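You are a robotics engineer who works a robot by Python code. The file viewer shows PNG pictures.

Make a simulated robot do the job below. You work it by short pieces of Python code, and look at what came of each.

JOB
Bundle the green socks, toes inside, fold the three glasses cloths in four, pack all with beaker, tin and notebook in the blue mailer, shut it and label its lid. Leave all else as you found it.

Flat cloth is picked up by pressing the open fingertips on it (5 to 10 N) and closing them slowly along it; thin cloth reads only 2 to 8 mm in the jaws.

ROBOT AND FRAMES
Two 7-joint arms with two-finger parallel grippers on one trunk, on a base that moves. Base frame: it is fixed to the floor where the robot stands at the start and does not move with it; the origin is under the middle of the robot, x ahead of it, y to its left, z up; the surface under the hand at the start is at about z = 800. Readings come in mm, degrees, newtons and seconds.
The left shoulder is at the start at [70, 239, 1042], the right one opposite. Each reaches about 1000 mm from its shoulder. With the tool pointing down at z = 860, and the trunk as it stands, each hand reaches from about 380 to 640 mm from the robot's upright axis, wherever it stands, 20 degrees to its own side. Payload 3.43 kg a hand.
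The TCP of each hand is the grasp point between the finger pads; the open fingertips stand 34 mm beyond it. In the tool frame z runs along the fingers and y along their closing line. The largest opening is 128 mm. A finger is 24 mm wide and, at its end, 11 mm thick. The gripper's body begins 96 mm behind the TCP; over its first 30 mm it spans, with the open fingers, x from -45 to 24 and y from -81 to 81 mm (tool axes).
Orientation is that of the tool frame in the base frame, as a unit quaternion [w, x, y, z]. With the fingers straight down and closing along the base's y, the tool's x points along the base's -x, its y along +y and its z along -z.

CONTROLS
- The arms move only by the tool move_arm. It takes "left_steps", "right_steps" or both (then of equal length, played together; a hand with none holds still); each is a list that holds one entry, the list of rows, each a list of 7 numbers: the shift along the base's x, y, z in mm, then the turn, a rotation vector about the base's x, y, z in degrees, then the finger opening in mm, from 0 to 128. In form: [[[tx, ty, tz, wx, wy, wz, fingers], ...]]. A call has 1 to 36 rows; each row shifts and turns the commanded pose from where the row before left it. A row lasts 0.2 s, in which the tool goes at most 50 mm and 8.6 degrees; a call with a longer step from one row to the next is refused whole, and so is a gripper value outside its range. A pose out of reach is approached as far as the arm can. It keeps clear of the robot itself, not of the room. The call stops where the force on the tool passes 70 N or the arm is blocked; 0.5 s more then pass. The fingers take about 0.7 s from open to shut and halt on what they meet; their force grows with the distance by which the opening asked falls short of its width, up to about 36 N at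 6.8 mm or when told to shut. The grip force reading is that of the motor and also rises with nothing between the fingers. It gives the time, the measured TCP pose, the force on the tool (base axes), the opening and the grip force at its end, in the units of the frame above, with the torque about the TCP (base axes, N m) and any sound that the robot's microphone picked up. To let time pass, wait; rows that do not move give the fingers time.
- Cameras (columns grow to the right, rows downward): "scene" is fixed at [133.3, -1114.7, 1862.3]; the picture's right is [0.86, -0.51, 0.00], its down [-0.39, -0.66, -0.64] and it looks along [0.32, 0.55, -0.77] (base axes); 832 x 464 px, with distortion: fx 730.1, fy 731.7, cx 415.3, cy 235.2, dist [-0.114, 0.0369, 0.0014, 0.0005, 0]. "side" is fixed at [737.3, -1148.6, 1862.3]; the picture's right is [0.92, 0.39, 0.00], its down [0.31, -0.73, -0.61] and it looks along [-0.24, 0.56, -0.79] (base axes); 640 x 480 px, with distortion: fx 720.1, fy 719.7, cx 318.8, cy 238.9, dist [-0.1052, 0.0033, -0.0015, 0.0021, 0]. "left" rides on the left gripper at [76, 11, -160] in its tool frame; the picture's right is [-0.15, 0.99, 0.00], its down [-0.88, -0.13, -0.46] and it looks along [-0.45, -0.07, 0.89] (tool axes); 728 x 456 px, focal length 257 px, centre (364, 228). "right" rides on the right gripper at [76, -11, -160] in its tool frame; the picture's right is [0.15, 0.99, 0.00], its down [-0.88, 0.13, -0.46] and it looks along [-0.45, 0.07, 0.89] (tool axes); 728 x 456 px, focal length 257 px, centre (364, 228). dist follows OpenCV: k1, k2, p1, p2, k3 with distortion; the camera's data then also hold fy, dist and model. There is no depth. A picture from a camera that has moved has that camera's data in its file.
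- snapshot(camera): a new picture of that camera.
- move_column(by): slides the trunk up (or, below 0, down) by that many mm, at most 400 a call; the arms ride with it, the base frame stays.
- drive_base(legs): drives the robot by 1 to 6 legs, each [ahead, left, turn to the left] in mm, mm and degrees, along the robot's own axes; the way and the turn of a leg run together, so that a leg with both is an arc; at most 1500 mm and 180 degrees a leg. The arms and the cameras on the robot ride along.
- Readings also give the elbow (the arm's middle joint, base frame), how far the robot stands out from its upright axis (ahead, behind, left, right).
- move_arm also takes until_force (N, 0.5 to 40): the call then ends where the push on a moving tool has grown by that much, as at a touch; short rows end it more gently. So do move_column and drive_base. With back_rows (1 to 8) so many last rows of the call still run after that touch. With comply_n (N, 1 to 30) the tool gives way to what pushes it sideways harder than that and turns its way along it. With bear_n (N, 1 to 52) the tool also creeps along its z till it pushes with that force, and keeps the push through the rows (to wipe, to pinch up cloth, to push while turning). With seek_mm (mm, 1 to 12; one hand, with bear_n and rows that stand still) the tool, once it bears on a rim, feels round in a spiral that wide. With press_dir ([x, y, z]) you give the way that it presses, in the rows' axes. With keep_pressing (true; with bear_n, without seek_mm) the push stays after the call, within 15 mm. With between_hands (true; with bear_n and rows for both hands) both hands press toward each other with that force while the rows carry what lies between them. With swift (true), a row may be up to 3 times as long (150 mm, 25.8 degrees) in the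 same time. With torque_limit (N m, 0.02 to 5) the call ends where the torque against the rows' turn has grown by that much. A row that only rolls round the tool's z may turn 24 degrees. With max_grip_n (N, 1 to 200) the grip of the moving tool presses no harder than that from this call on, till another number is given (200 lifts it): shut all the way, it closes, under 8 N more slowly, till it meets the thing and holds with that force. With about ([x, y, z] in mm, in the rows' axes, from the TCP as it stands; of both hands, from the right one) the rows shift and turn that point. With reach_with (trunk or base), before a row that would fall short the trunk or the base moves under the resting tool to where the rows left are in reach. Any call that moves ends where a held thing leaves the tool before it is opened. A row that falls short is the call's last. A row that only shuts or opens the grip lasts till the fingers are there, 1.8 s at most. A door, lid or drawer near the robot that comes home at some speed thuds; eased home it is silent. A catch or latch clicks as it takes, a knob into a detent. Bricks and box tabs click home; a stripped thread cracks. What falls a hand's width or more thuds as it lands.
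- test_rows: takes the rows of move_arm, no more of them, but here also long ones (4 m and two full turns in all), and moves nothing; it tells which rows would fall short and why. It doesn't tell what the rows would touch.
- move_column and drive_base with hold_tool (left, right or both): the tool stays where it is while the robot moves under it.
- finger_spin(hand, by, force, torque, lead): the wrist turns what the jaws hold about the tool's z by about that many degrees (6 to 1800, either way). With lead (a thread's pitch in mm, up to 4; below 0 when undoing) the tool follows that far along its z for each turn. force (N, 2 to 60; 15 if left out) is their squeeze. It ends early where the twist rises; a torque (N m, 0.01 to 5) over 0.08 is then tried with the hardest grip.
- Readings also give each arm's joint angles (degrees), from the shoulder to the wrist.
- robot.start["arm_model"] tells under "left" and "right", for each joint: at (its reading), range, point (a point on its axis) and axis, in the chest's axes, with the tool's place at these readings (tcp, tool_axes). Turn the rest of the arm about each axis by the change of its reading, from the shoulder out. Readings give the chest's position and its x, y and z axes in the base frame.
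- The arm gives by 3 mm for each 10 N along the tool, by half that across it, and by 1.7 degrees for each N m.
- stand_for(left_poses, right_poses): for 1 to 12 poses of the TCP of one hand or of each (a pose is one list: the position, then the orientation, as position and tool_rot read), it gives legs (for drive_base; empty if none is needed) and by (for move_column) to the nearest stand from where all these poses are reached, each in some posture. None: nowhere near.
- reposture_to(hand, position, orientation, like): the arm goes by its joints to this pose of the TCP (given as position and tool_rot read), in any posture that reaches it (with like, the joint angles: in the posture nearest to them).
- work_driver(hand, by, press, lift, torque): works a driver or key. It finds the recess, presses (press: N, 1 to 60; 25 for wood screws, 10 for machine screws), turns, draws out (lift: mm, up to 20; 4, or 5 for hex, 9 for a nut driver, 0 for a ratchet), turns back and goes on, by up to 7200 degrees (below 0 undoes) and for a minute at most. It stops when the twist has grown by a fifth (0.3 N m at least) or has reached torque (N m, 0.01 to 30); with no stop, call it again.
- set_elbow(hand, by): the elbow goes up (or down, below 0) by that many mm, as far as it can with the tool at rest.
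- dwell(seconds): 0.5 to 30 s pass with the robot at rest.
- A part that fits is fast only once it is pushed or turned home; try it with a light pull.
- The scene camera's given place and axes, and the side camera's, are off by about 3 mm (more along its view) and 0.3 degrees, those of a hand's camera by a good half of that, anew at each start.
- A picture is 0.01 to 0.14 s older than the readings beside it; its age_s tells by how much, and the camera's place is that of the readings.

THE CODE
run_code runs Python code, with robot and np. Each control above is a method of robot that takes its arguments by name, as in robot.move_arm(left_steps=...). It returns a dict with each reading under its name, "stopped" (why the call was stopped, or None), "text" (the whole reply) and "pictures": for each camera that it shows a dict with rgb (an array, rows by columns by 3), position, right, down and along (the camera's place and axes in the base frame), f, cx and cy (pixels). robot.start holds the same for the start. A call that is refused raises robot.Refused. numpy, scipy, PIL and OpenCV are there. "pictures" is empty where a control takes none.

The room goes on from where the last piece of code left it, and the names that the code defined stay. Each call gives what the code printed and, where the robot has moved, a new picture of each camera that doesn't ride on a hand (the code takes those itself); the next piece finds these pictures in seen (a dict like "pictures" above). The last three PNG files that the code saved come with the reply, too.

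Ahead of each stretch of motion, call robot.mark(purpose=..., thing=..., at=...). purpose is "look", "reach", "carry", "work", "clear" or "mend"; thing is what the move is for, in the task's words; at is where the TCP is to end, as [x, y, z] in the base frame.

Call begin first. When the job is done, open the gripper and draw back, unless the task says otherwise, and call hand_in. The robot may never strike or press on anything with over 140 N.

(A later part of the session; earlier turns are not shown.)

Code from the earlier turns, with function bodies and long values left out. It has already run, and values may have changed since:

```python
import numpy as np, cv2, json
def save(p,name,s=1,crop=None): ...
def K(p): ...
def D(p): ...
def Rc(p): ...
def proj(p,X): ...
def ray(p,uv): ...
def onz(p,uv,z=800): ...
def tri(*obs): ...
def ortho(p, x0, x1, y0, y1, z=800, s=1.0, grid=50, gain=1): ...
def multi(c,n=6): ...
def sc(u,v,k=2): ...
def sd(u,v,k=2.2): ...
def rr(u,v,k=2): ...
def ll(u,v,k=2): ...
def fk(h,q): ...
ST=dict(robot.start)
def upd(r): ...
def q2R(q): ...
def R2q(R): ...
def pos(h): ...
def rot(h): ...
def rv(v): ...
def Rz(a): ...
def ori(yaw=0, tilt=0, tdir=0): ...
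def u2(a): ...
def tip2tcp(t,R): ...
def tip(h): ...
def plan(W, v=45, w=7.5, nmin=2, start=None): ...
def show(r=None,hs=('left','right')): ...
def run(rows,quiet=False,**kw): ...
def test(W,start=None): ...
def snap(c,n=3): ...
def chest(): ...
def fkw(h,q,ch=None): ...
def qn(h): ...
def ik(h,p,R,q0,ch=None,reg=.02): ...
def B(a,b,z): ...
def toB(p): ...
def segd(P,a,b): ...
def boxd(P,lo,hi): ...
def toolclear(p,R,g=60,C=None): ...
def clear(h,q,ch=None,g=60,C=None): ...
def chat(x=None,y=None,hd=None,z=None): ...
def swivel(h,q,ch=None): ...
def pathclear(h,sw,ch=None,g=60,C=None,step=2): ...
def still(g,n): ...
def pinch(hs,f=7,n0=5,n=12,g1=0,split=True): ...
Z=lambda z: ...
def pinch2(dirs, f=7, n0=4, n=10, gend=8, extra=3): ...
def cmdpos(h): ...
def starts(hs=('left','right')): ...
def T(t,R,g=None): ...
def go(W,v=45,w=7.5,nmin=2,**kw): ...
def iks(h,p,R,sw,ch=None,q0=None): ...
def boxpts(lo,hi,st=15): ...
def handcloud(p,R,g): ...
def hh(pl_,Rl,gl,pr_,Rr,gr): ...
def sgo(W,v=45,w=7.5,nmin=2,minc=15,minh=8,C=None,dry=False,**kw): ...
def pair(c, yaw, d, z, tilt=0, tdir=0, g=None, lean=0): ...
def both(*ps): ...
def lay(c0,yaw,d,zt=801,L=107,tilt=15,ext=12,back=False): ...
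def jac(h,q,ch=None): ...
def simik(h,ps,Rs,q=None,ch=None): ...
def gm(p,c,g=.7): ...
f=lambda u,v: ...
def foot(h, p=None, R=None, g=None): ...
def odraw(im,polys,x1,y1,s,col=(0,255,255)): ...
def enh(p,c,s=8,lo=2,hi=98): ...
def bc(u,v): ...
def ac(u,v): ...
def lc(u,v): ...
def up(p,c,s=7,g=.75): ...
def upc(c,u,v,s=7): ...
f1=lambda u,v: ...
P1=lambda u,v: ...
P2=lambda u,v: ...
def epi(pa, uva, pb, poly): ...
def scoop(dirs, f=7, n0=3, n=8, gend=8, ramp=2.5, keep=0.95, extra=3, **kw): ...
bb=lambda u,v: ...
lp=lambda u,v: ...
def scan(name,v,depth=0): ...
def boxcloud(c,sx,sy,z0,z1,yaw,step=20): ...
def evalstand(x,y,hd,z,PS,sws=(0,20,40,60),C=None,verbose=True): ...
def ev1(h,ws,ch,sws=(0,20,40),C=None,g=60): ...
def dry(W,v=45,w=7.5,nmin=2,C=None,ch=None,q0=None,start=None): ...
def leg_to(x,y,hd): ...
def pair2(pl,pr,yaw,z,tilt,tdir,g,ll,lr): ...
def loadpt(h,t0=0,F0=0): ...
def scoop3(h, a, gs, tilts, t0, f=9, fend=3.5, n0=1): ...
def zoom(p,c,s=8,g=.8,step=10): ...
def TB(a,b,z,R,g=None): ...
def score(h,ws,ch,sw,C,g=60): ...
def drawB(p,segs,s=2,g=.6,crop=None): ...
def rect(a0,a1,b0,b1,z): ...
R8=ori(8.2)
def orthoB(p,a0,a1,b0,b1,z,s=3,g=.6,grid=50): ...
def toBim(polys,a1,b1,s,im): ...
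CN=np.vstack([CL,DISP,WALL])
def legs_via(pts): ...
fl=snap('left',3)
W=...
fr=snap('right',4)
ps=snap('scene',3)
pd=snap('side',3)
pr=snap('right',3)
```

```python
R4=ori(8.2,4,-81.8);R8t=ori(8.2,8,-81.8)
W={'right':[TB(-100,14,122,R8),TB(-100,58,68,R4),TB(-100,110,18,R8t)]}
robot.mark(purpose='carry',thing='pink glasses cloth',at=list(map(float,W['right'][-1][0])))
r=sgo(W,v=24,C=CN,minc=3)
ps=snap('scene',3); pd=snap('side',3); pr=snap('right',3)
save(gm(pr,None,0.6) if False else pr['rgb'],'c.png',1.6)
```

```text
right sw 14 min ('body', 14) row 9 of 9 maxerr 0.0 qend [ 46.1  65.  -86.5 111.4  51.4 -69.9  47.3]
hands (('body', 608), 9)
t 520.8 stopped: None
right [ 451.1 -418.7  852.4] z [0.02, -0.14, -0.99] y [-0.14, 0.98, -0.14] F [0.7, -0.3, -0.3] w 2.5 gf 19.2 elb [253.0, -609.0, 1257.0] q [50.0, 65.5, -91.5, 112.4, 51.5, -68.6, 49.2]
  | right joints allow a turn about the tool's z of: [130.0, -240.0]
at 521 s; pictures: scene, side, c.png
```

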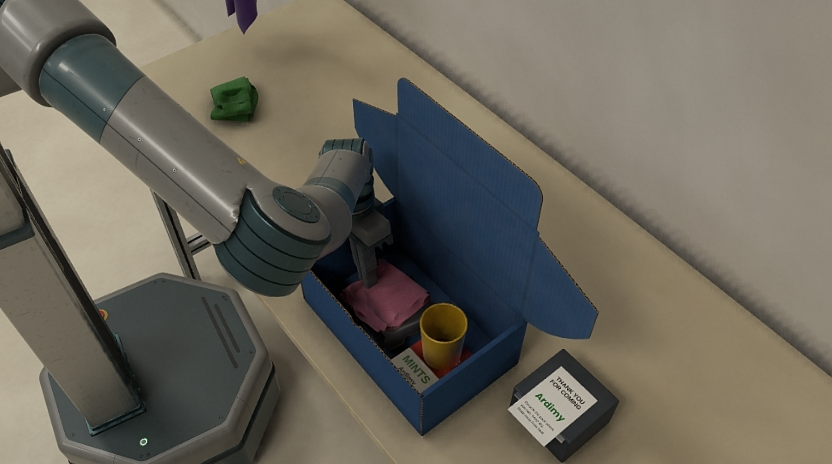

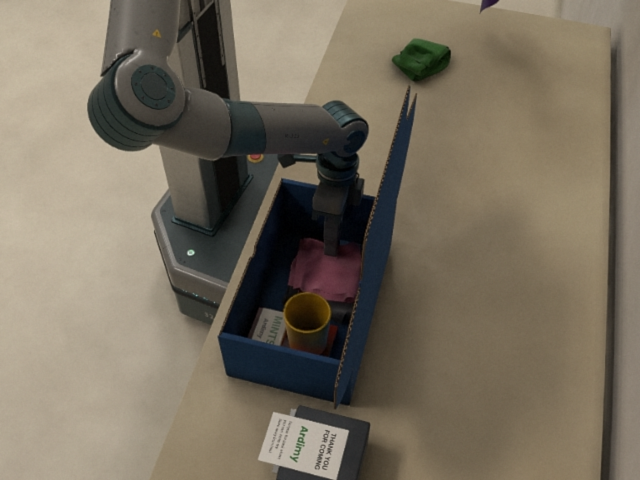

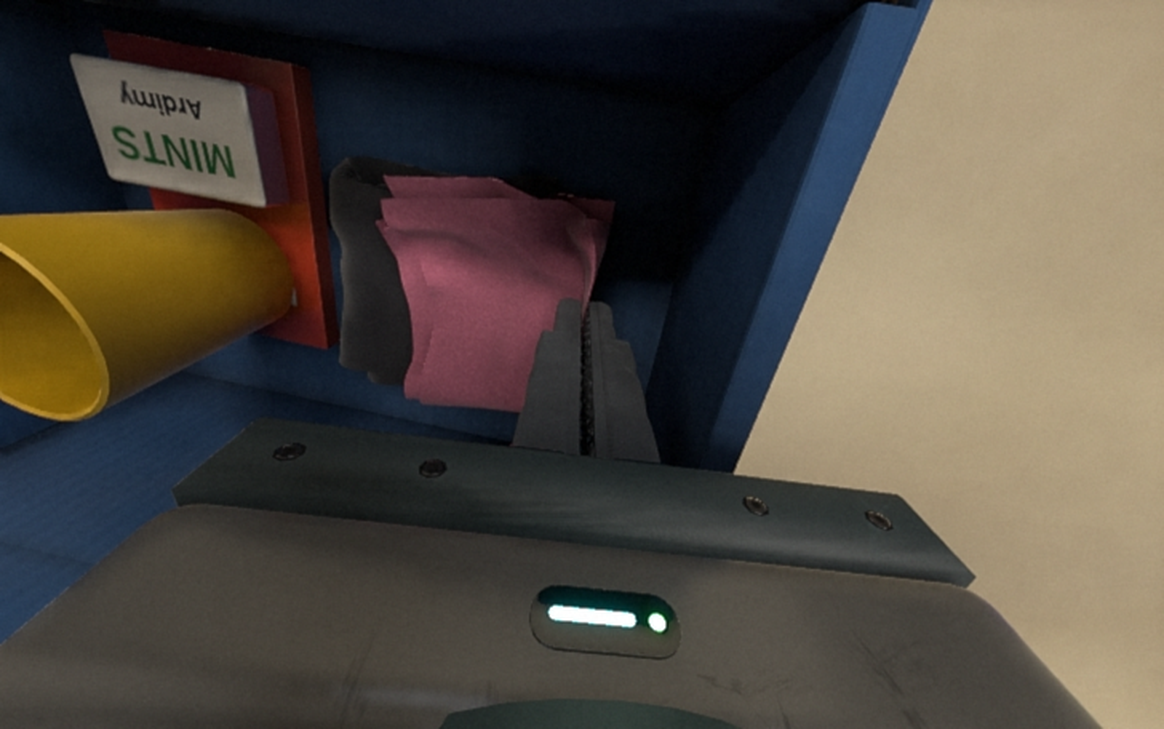

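```python
W={'right':[TB(-100,117,21,ori(8.2,5,-81.8),18),TB(-100,116,60,R8,18),TB(-108,110,190,R8,18)]}
robot.mark(purpose='clear',thing='pink glasses cloth',at=list(map(float,W['right'][-1][0])))
rows=plan({'right':W['right'][:1]},v=5,w=2,nmin=3,start=starts())
r=run(rows,quiet=True)
r=sgo({'right':W['right'][1:]},v=35,C=CN,minc=3)
pr=snap('right',3)
im=orthoB(pr,-215,10,-170,170,15,3,0.6)
print(type(im))
save(im,'a.png',1); save(pr['rgb'],'c.png',1.6)
pl=snap('left',3); save(pl['rgb'],'b.png',1.6)
```

```text
right sw 16 min ('fing', 10) row 0 of 6 maxerr 0.0 qend [  91.6   77.5 -115.7  124.9   76.   -70.2   41.3]
hands (('body', 609), 0)
t 523.5 stopped: None
right [ 444.5 -424.3 1024. ] z [0.0, -0.01, -1.0] y [-0.15, 0.99, -0.01] F [0.6, 0.1, -1.2] w 18.5 gf 0.1 elb [200.0, -646.0, 1344.0] q [63.9, 78.6, -83.9, 125.9, 73.8, -77.4, 40.2]
  | right joints allow a turn about the tool's z of: [130.0, -210.0]
<class 'numpy.ndarray'>
at 524 s; pictures: scene, side, a.png, c.png, b.png
```

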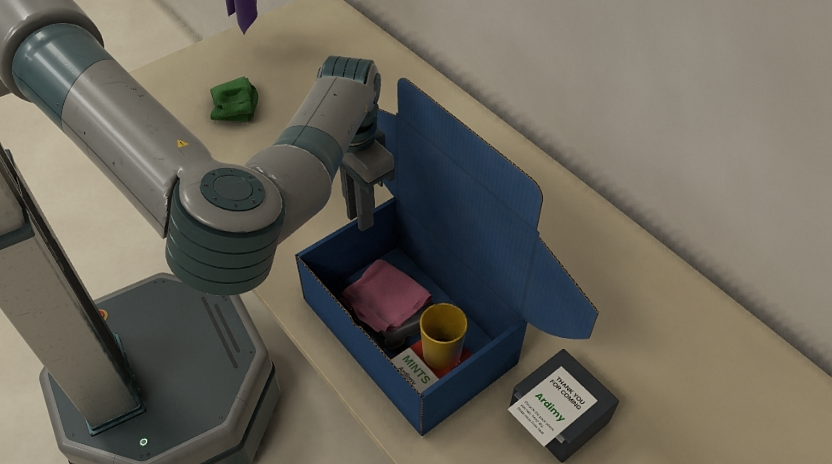

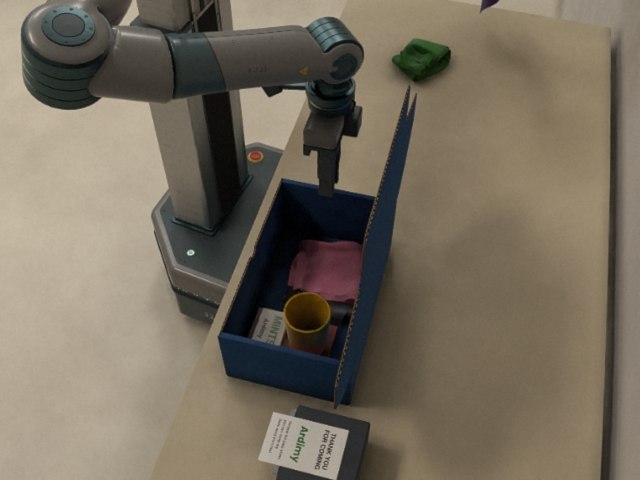

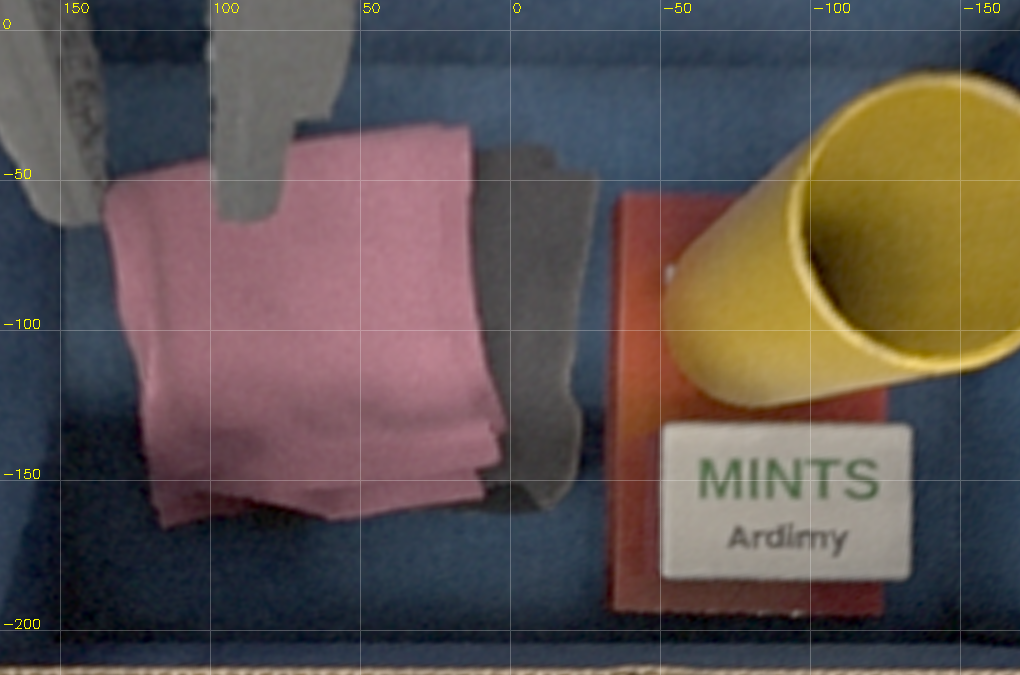

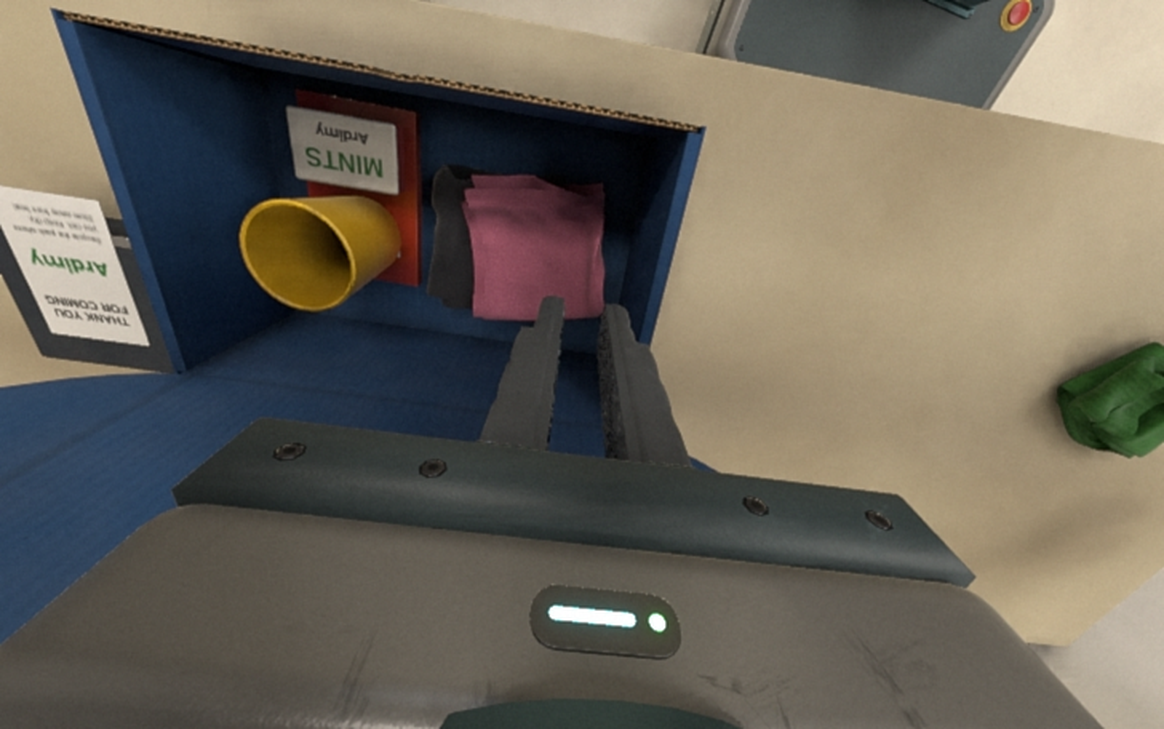

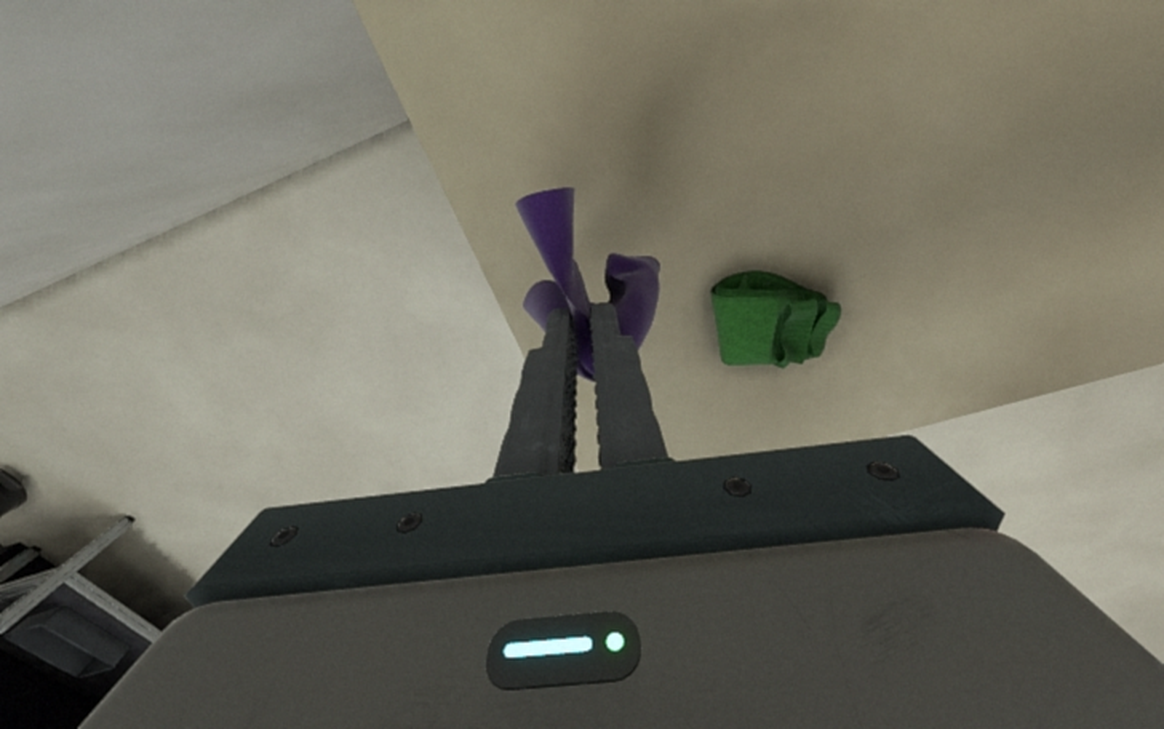

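```python
print(ST.keys())
RL=rot('left')
W={'right':[((430,-260,1050),ori(30),25),((500,-110,1050),ori(65),30),((620,-40,1040),ori(90),30)],
   'left':[((575,310,1080),RL,None),((600,250,1070),RL,None),((620,190,1060),RL,None)]}
print(sgo(W,C=CN,dry=True))
print(dry(W,C=CN))
```

```text
dict_keys(['stopped', 'text', 'clock', 'left_position', 'left_tool_rot', 'left_wrist_force', 'left_wrist_torque', 'left_gripper_width', 'left_grasp_force', 'left_joint angles', 'left_elbow', 'right_position', 'right_tool_rot', 'right_wrist_force', 'right_wrist_torque', 'right_gripper_width', 'right_grasp_force', 'right_joint angles', 'right_elbow', 'trunk travel left (down, up)', 'robot x, y, heading', 'stands out', 'chest position', 'chest axes', 'pictures', 'arm_model', "left joints allow a turn about the tool's z of", "right joints allow a turn about the tool's z of", 'left_mean force', 'right_mean force', 'stopped in row 11 (left hand)', 'right hand out of reach, approached as far as the arm can', 'stopped in row 3 (left hand)', 'stopped in row 3 (right hand)'])
right sw 9 min ('body', 46) row 2 of 13 maxerr 0.0 qend [  86.2   19.9 -102.7   95.    85.2  -76.3  -14.2]
left sw 14 min ('body', 378) row 13 of 13 maxerr 0.0 qend [  92.3   35.9 -108.5  102.8   88.   -73.2 -116.4]
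hands (('wrist', 98), 13)
True
right N 13 min (('body', 40), 3) sw 9->-6 qend [ 77.  21. -88.  96.  77. -88. -15.] margin [ 93.  44.  59.   7.  87.  23. 124.]
left N 13 min (('body', 379), 13) sw 14->15 qend [  94.   36. -110.  103.   89.  -72. -116.] margin [72. 59. 34. 30. 75. 41. 43.]
{'right': array([ 76.5,  20.7, -88.4,  95.6,  77.2, -88. , -15.4]), 'left': array([  93.6,   35.9, -110.2,  103.3,   88.7,  -72.1, -116.2])}
at 524 s; pictures: scene, side
```

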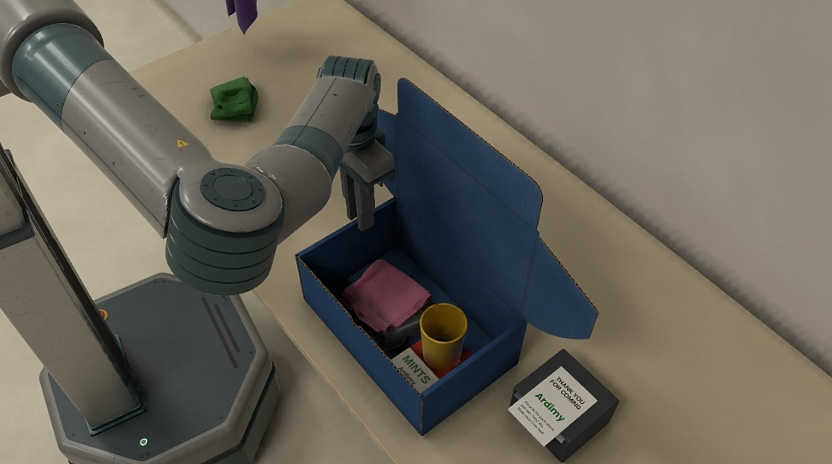

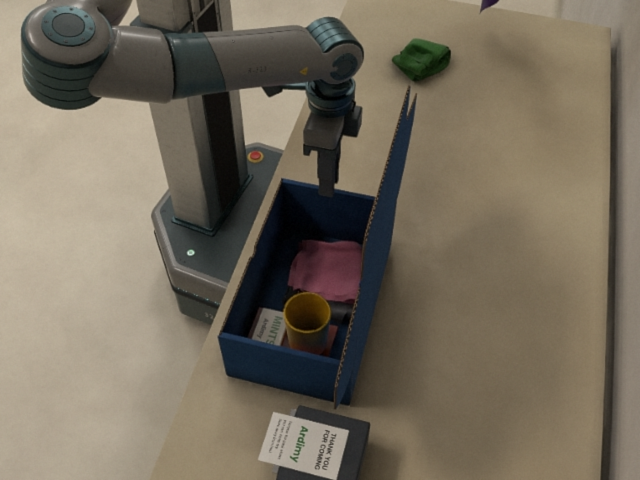

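```python
def vcam(h,p,R):
    s=1 if h=='left' else -1
    c=snap.cache[h] if hasattr(snap,'cache') else None
    o=np.array([76,11*s,-160.]);r=np.array([-.15*s,.99,0]);d=np.array([-.88,-.13*s,-.46]);a=np.array([-.45,-.07*s,.89])
    return dict(position=np.array(p)+R@o,right=R@r,down=R@d,along=R@a,f=257,cx=364,cy=228)
def vproj(c,X):
    X=np.atleast_2d(X)-c['position'];z=X@c['along']
    return np.round(np.stack([364+257*(X@c['right'])/z,228+257*(X@c['down'])/z,z],1))
pts=np.array([[620,190,1010],[680,190,990],[660,190,900],[560,190,850]])
for p,yaw,t in [((600,-20,1040),20,15),((600,-20,1040),45,25),((600,0,1000),60,30),((600,0,1000),90,35),((620,0,1000),10,20)]:
    print(p,yaw,t,vproj(vcam('right',p,ori(yaw,t,90)),pts).tolist())
```

```text
(600, -20, 1040) 20 15 [[501.0, 274.0, 302.0], [460.0, 296.0, 342.0], [438.0, 244.0, 407.0], [461.0, 177.0, 407.0]]
(600, -20, 1040) 45 25 [[429.0, 286.0, 351.0], [388.0, 293.0, 380.0], [381.0, 240.0, 434.0], [421.0, 188.0, 439.0]]
(600, 0, 1000) 60 30 [[397.0, 307.0, 330.0], [352.0, 305.0, 351.0], [355.0, 245.0, 398.0], [408.0, 198.0, 409.0]]
(600, 0, 1000) 90 35 [[330.0, 295.0, 338.0], [288.0, 275.0, 344.0], [314.0, 218.0, 387.0], [382.0, 200.0, 418.0]]
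(620, 0, 1000) 10 20 [[538.0, 249.0, 254.0], [492.0, 281.0, 295.0], [453.0, 225.0, 357.0], [465.0, 144.0, 354.0]]
at 524 s; pictures: none, as the robot has not moved
```

```python
pl=snap('left',6)
save(zoom(pl,(300,100,440,250),7,0.55),'a.png',1)
ps=snap('scene',6)
save(zoom(ps,(205,0,285,50),12,0.55),'b.png',1)
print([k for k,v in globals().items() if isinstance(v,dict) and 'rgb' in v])
```

```text
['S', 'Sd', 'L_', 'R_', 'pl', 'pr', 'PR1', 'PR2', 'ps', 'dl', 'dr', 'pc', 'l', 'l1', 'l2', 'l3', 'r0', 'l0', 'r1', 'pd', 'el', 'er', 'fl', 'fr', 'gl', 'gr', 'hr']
at 524 s; pictures: a.png, b.png
```

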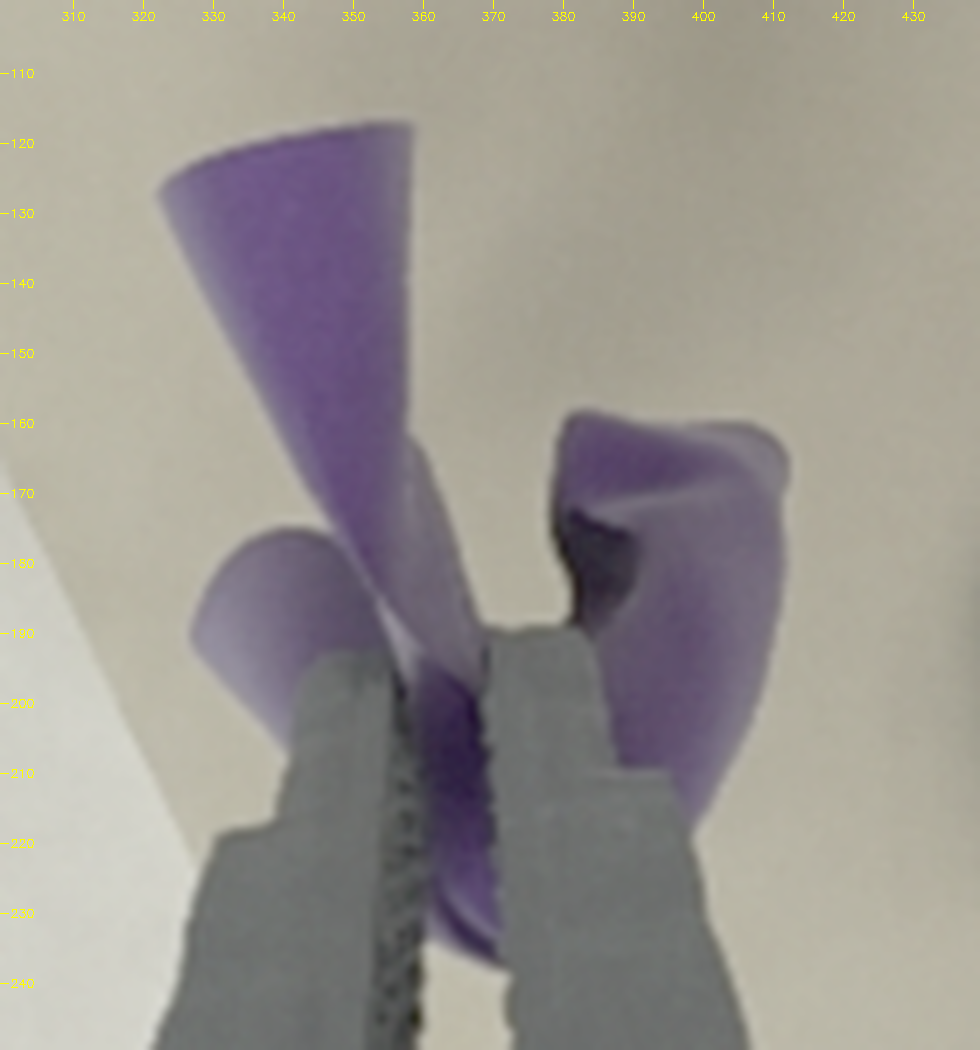

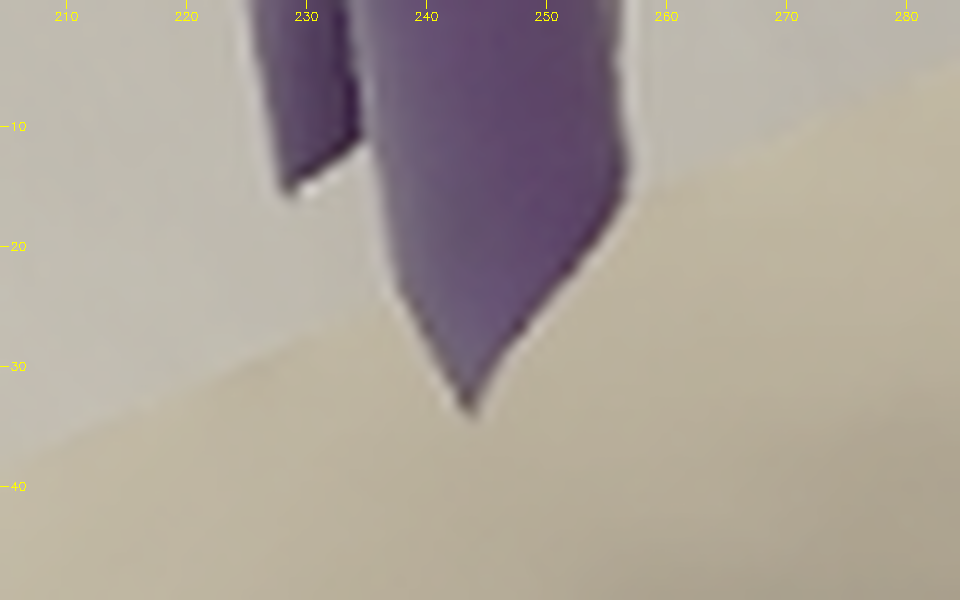

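```python
pts=np.array([[610,170,1006],[670,170,990],[650,170,890],[560,170,840]])
pe,Re=(660,-10,1020),ori(12,18,90)
print(vproj(vcam('right',pe,Re),pts).tolist())
W={'right':[((425,-260,1050),ori(10,3,90),22),((500,-110,1050),ori(12,10,90),26),(pe,Re,30)],
   'left':[((572,305,1075),RL,None),((592,240,1060),RL,None),((610,170,1040),RL,None)]}
print(sgo(W,C=CN,dry=True));print(dry(W,C=CN))
```

```text
[[546.0, 200.0, 244.0], [498.0, 241.0, 283.0], [455.0, 188.0, 354.0], [467.0, 114.0, 355.0]]
right sw 9 min ('body', 54) row 6 of 13 maxerr 0.0 qend [  83.3   22.3 -102.8   87.5   92.7  -58.1   50.9]
left sw 14 min ('body', 354) row 13 of 13 maxerr 0.0 qend [  90.3   33.8 -108.9  103.4   85.8  -72.1 -113. ]
hands (('body', 52), 13)
True
right N 13 min (('fore', 3), 12) sw 9->-15 qend [ 68.  23. -78.  88.  78. -76.  50.] margin [102.  46.  63.   6.  86.  28. 100.]
left N 13 min (('body', 355), 13) sw 14->15 qend [  92.   34. -111.  104.   87.  -71. -113.] margin [72. 57. 34. 30. 77. 41. 43.]
{'right': array([ 68.1,  22.5, -78.4,  88.2,  78.1, -75.9,  50.1]), 'left': array([  91.7,   33.8, -110.6,  104. ,   86.5,  -71. , -112.7])}
at 524 s; pictures: scene, side
```

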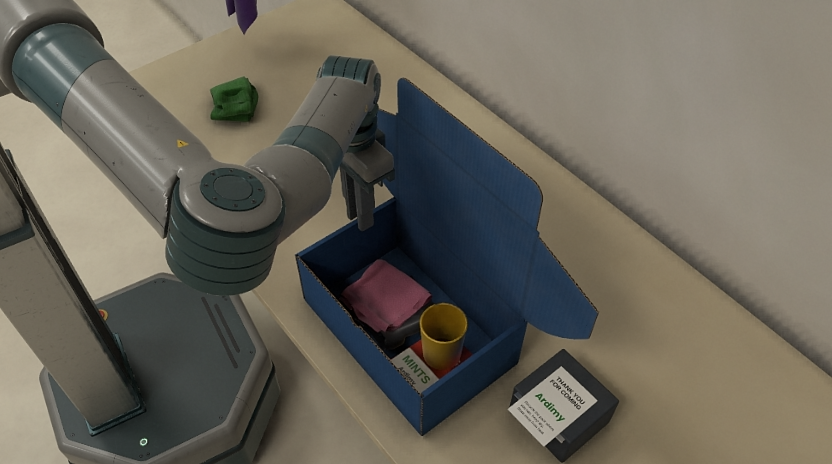

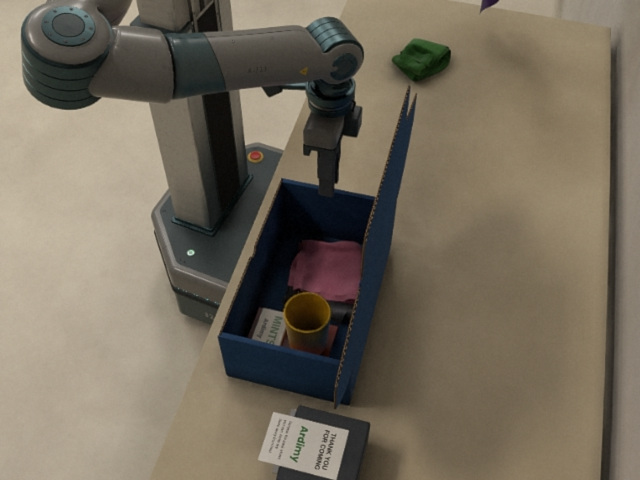

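```python
pts=np.array([[600,250,1006],[660,250,990],[640,250,890],[550,250,840]])
pe,Re=(630,65,1030),ori(12,12,90)
print(vproj(vcam('right',pe,Re),pts).tolist())
W={'right':[((425,-260,1050),ori(10,2,90),22),((490,-70,1050),ori(12,6,90),26),(pe,Re,30)],
   'left':[((572,325,1070),RL,None),((586,290,1055),RL,None),((600,250,1040),RL,None)]}
print(sgo(W,C=CN,dry=True));print(dry(W,C=CN))
```

```text
[[545.0, 224.0, 248.0], [499.0, 262.0, 287.0], [462.0, 206.0, 362.0], [477.0, 136.0, 366.0]]
right sw 9 min ('wrist', 58) row 0 of 14 maxerr 0.0 qend [  85.    12.1 -103.2   87.3   88.9  -63.8   62.8]
left sw 14 min ('body', 432) row 14 of 14 maxerr 0.0 qend [  90.6   43.9 -109.3  106.7   84.8  -72.1 -119.6]
hands (('body', 42), 14)
True
right N 14 min (('fore', 20), 11) sw 9->-16 qend [ 70.  13. -81.  88.  74. -82.  61.] margin [100.  36.  63.   6.  90.  24.  94.]
left N 14 min (('body', 433), 14) sw 14->16 qend [  93.   44. -112.  107.   86.  -70. -119.] margin [72. 67. 34. 30. 77. 41. 43.]
{'right': array([ 70. ,  12.6, -80.6,  87.8,  73.9, -82.3,  60.6]), 'left': array([  92.7,   43.7, -112.2,  107.2,   85.7,  -70.4, -119.3])}
at 524 s; pictures: scene, side
```

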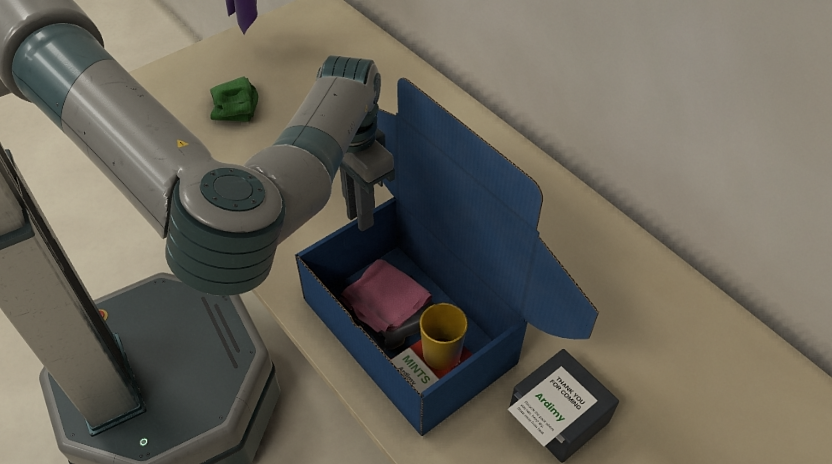

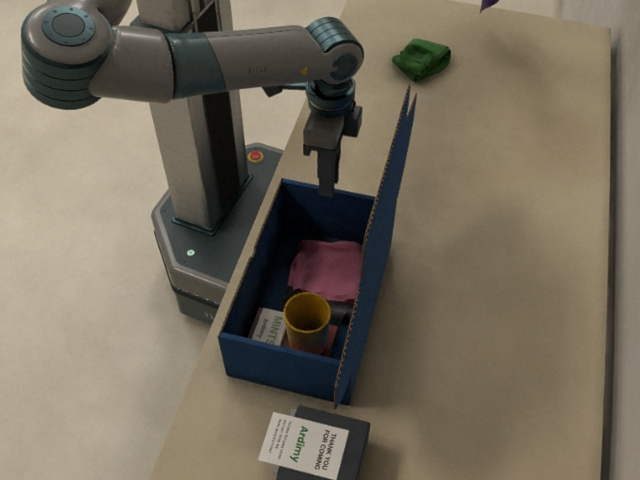

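```python
PS={'near':pair((540,190),0,211,803),'mid':pair((660,190),0,211,803),'far':pair((790,190),0,211,803),'hi':pair((720,190),0,211,1050)}
for st in [(27,3,0,1391),(20,85,5,1391),(20,85,10,1391),(45,60,12,1391),(20,85,10,1330)]:
    print(st,'leg',round(np.hypot(210-st[0],385-st[1])))
    evalstand(*st,PS,sws=(-10,10),C=CN)
```

```text
(27, 3, 0, 1391) leg 424
left -10 near:wr501(100,-39) mid:bo506(76,-51) far:fo528(25,-79) hi:bo525(81,-49)
left 10 near:fo501(100,-29) mid:bo506(76,-46) far:fo532(25,-79) hi:bo525(81,-48)
right -10 near:fo44(80,-8) mid:fo82(51,-30) far:ERR46 fo177(10,-61) hi:up152(59,-30)
right 10 near:fo95(80,-2) mid:fo115(51,-28) far:ERR46 fo177(10,-61) hi:up190(59,-30)
(20, 85, 5, 1391) leg 355
left -10 near:fo501(95,-30) mid:bo506(69,-46) far:ERR15 fo522(10,-81) hi:bo525(74,-46)
left 10 near:fo501(95,-22) mid:bo506(69,-42) far:ERR15 fo522(10,-81) hi:bo525(74,-45)
right -10 near:fo38(92,-8) mid:fo66(68,-28) far:ERR12 fo211(10,-67) hi:up140(74,-28)
right 10 near:fo92(92,0) mid:fo111(68,-24) far:ERR12 fo211(10,-67) hi:up190(74,-27)
(20, 85, 10, 1391) leg 355
left -10 near:fo501(91,-33) mid:bo506(63,-50) far:ERR31 bo526(10,-81) hi:bo525(67,-49)
left 10 near:fo501(91,-25) mid:bo506(63,-46) far:ERR31 bo526(10,-81) hi:bo525(67,-48)
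right -10 near:fo28(96,-6) mid:fo54(73,-25) far:fo173(23,-58) hi:up130(80,-25)
right 10 near:up90(96,3) mid:fo108(73,-20) far:fo183(23,-57) hi:up186(80,-24)
(45, 60, 12, 1391) leg 364
left -10 near:fo501(95,-34) mid:bo506(68,-49) far:ERR18 fo514(10,-83) hi:bo525(73,-48)
left 10 near:fo501(95,-25) mid:bo506(68,-45) far:ERR18 fo514(10,-83) hi:bo525(73,-47)
right -10 near:up14(100,1) mid:fo40(79,-18) far:up121(40,-45) hi:up119(86,-19)
right 10 near:up89(100,10) mid:up107(79,-13) far:up147(40,-44) hi:up181(86,-17)
(20, 85, 10, 1330) leg 355
left -10 near:fo501(98,-30) mid:bo506(71,-46) far:ERR13 fo519(10,-81) hi:bo525(69,-48)
left 10 near:fo501(98,-23) mid:bo506(71,-43) far:ERR13 fo519(10,-81) hi:bo525(69,-48)
right -10 near:fo-5(103,-3) mid:up17(81,-21) far:up107(41,-48) hi:up114(81,-24)
right 10 near:fo68(103,5) mid:up83(81,-17) far:up131(41,-46) hi:up165(81,-24)
at 524 s; pictures: none, as the robot has not moved
```

```python
pe,Re=(625,75,1040),ori(12,12,90)
W={'right':[((425,-260,1060),ori(10,2,90),22),((485,-50,1065),ori(12,6,90),26),(pe,Re,30)],
   'left':[((572,325,1070),RL,None),((586,295,1055),RL,None),((600,260,1040),RL,None)]}
dry(W,C=CN)
robot.mark(purpose='mend',thing='purple glasses cloth',at=[600,260,1040])
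r=sgo(W,C=CN)
pr=snap('right',4);pl=snap('left',4)
save(pr['rgb'],'a.png',1.6);save(zoom(pr,(400,90,600,320),4,0.55,20),'b.png',1)
```

```text
right N 14 min (('fore', 25), 11) sw 9->-16 qend [ 71.  12. -81.  88.  74. -83.  62.] margin [99. 35. 63.  5. 90. 23. 91.]
left N 14 min (('body', 443), 14) sw 14->16 qend [  93.   45. -112.  107.   86.  -70. -120.] margin [72. 68. 34. 30. 77. 41. 43.]
right sw 9 min ('wrist', 58) row 0 of 14 maxerr 0.0 qend [  85.8   11.2 -102.9   87.8   89.3  -64.4   64.2]
left sw 14 min ('body', 442) row 14 of 14 maxerr 0.0 qend [  90.6   45.  -109.3  106.7   84.8  -72.1 -120.8]
hands (('body', 40), 14)
t 527.8 stopped: None
right [ 624.5   75.1 1039.9] z [-0.0, 0.21, -0.98] y [-0.2, 0.96, 0.21] F [0.5, 0.1, -0.5] w 30.4 gf 0.0 elb [499.0, -292.0, 1255.0] q [70.6, 12.0, -80.3, 89.2, 74.0, -83.0, 62.7]
left [ 599.7  260.8 1039.5] z [-0.0, 0.0, -1.0] y [-0.06, -1.0, -0.0] F [-0.1, 0.6, -0.2] w 8.8 gf 20.7 elb [424.0, 527.0, 1396.0] q [93.0, 45.0, -112.5, 107.9, 85.5, -70.1, -120.0]
  | left joints allow a turn about the tool's z of: [50.0, -290.0]
  | right joints allow a turn about the tool's z of: [130.0, -230.0]
at 529 s; pictures: scene, side, a.png, b.png
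```

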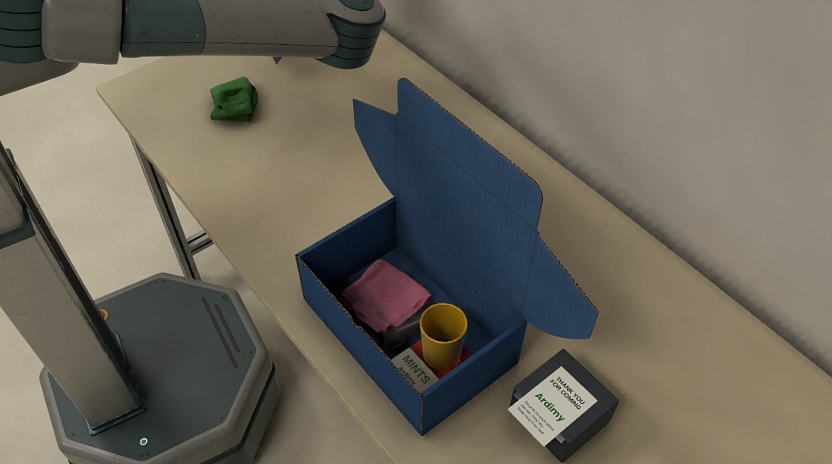

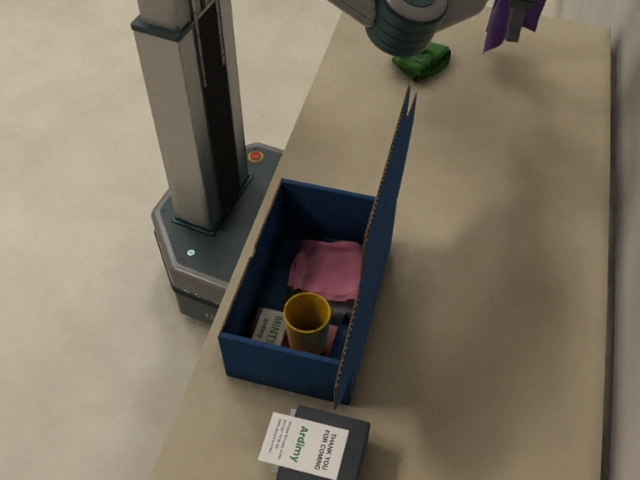

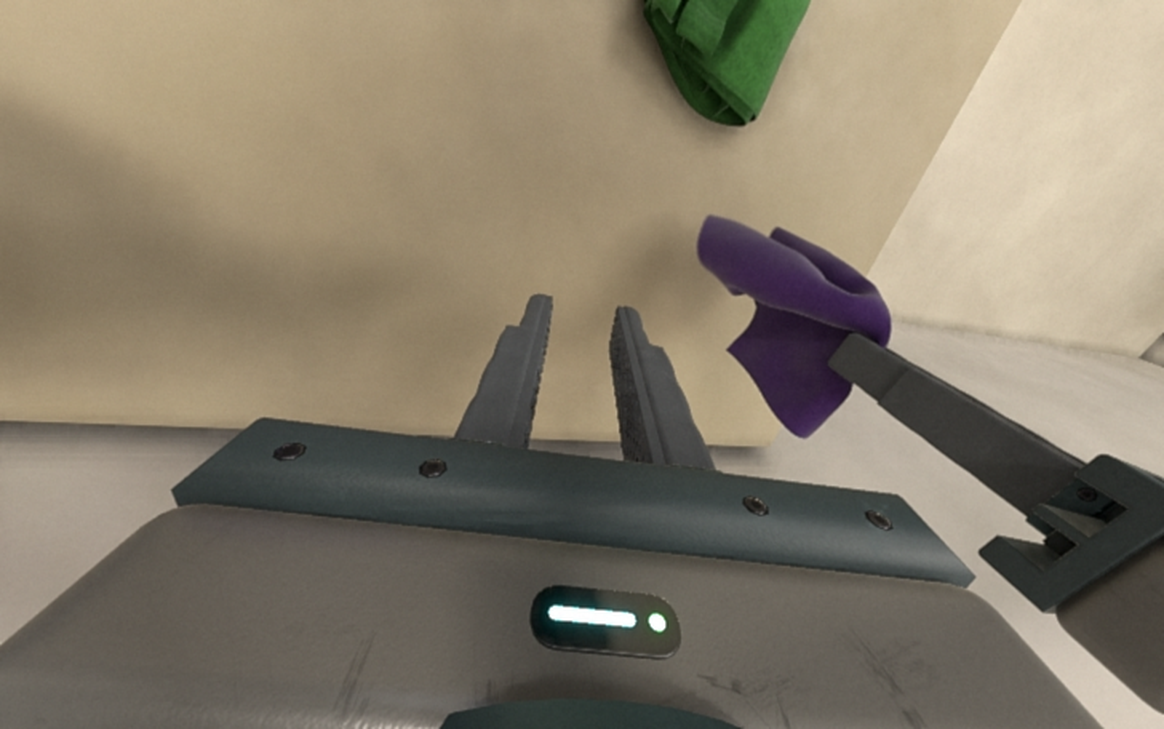

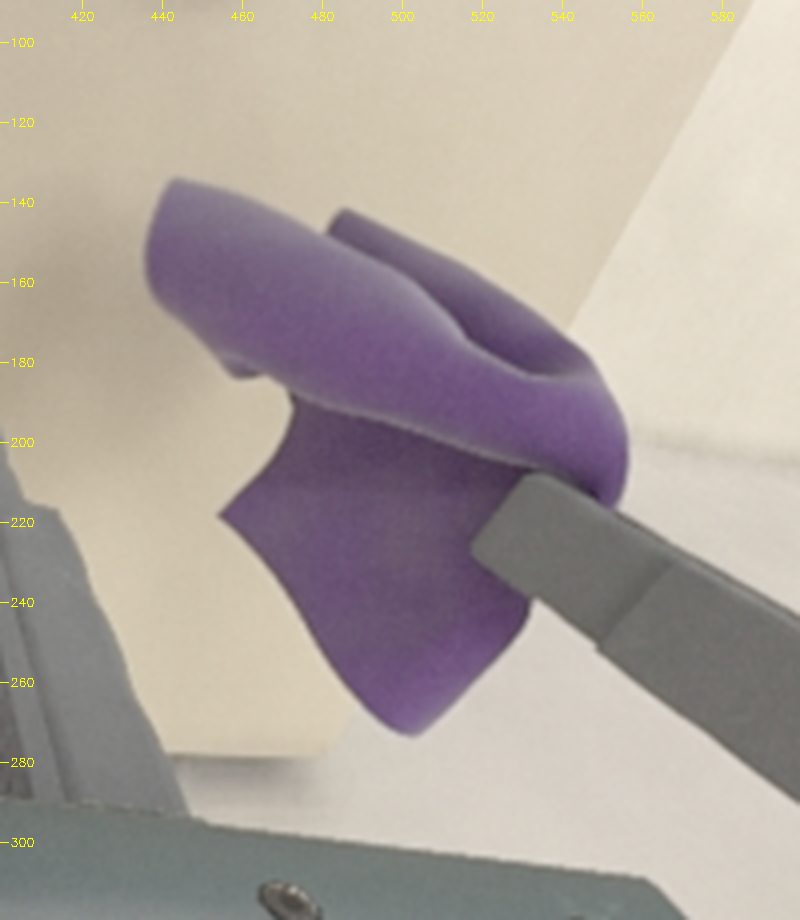

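```python
save(zoom(pl,(300,100,440,250),6,0.55),'a.png',1)
robot.mark(purpose='mend',thing='purple glasses cloth',at=list(map(float,pos('right'))))
r=upd(robot.set_elbow(hand='right',by=120));show(r,['right'])
print(swivel('right',qn('right')))
RL=rot('left')
W={'left':[T((602,252,965),RL),T((606,205,902),RL),T((608,152,850),ori(-184,4,90)),T((610,100,812),ori(-184,8,90))],
   'right':[((615,30,1035),ori(12,12,90),30),((605,-20,1030),ori(10,12,90),30),((598,-70,1020),ori(8,12,90),30),((595,-110,1010),ori(6,12,90),30)]}
print(sgo(W,v=26,C=CN,dry=True));print(dry(W,v=26,C=CN))
```

```text
t 530.0 stopped: None
right [ 623.6   75.2 1039. ] z [-0.0, 0.21, -0.98] y [-0.2, 0.96, 0.21] F [0.9, 0.6, -0.6] w 30.4 gf 0.0 elb [521.0, -287.0, 1367.0] q [87.8, 11.2, -105.6, 89.4, 90.4, -61.9, 65.8]
11.483633310818734
left sw 16 min ('body', 252) row 12 of 12 maxerr 0.0 qend [  73.9   14.7 -116.    81.4   74.5  -66.7 -108.5]
right sw 11 min ('fore', 58) row 12 of 12 maxerr 0.0 qend [  84.8   35.1 -106.7  104.8   84.8  -60.7   63.8]
hands (('body', 42), 0)
True
left N 12 min (('body', 254), 12) sw 16->17 qend [  74.   15. -117.   82.   75.  -66. -108.] margin [77. 38. 30. 36. 79. 45. 52.]
right N 12 min (('body', 64), 12) sw 11->14 qend [  87.   34. -110.  105.   86.  -58.   65.] margin [ 82.  34.  37.  39.  74.  53. 106.]
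{'left': array([  74.4,   14.8, -116.7,   82.2,   74.7,  -66.3, -108. ]), 'right': array([  87.3,   34.5, -110.1,  105.3,   86. ,  -58.3,   64.6])}
at 530 s; pictures: scene, side, a.png
```

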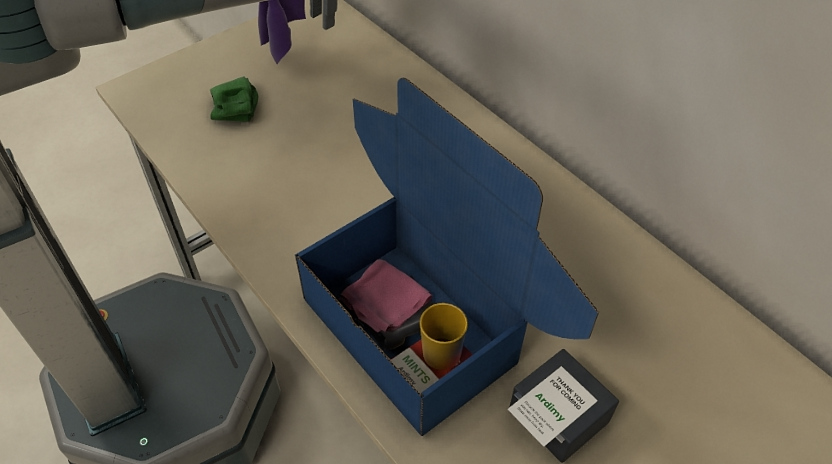

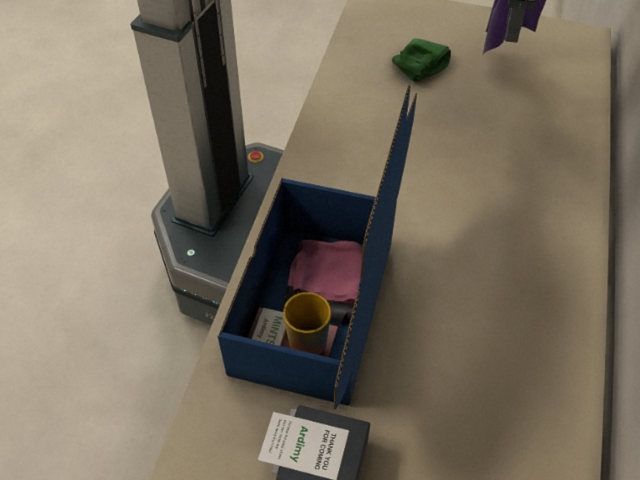

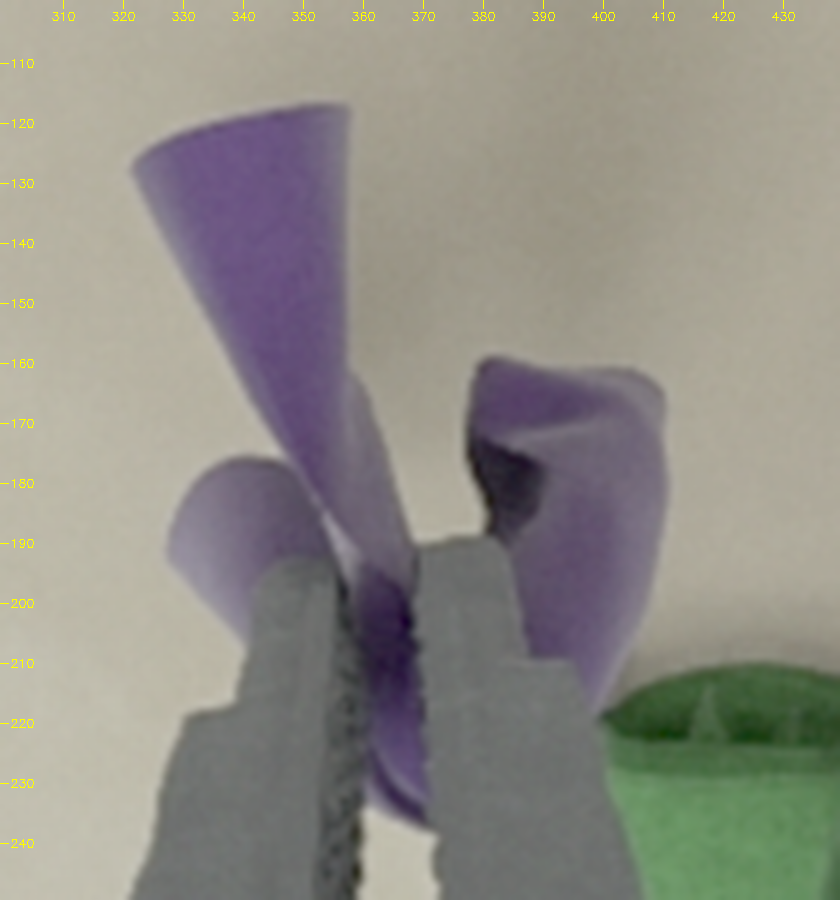

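```python
robot.mark(purpose='mend',thing='purple glasses cloth',at=list(map(float,W['left'][-1][0])))
r=sgo(W,v=26,C=CN)
pl=snap('left',4);pr=snap('right',4)
save(pl['rgb'],'a.png',1.6);save(pr['rgb'],'c.png',1.6)
save(odraw(ortho(pl,500,760,20,320,803,3.2,20,1.6),foot('left'),760,320,3.2),'b.png',1)
```

```text
left sw 16 min ('body', 252) row 12 of 12 maxerr 0.0 qend [  73.9   14.7 -116.    81.4   74.5  -66.7 -108.5]
right sw 11 min ('fore', 58) row 12 of 12 maxerr 0.0 qend [  84.8   35.1 -106.7  104.8   84.8  -60.7   63.8]
hands (('body', 42), 0)
t 533.6 stopped: None
left [609.6  95.1 845.9] z [0.0, 0.14, -0.99] y [-0.07, -0.99, -0.14] F [0.1, 0.2, -0.2] w 8.8 gf 20.3 elb [500.0, 328.0, 1264.0] q [74.0, 15.1, -116.2, 82.2, 74.0, -66.3, -107.9]
right [ 595.5 -110.4 1010.7] z [-0.0, 0.21, -0.98] y [-0.11, 0.97, 0.2] F [0.5, 0.3, -0.7] w 30.4 gf 0.1 elb [466.0, -449.0, 1365.0] q [87.1, 34.1, -109.9, 105.2, 85.5, -58.6, 64.7]
  | left joints allow a turn about the tool's z of: [60.0, -340.0]
  | right joints allow a turn about the tool's z of: [110.0, -230.0]
at 534 s; pictures: scene, side, a.png, c.png, b.png
```

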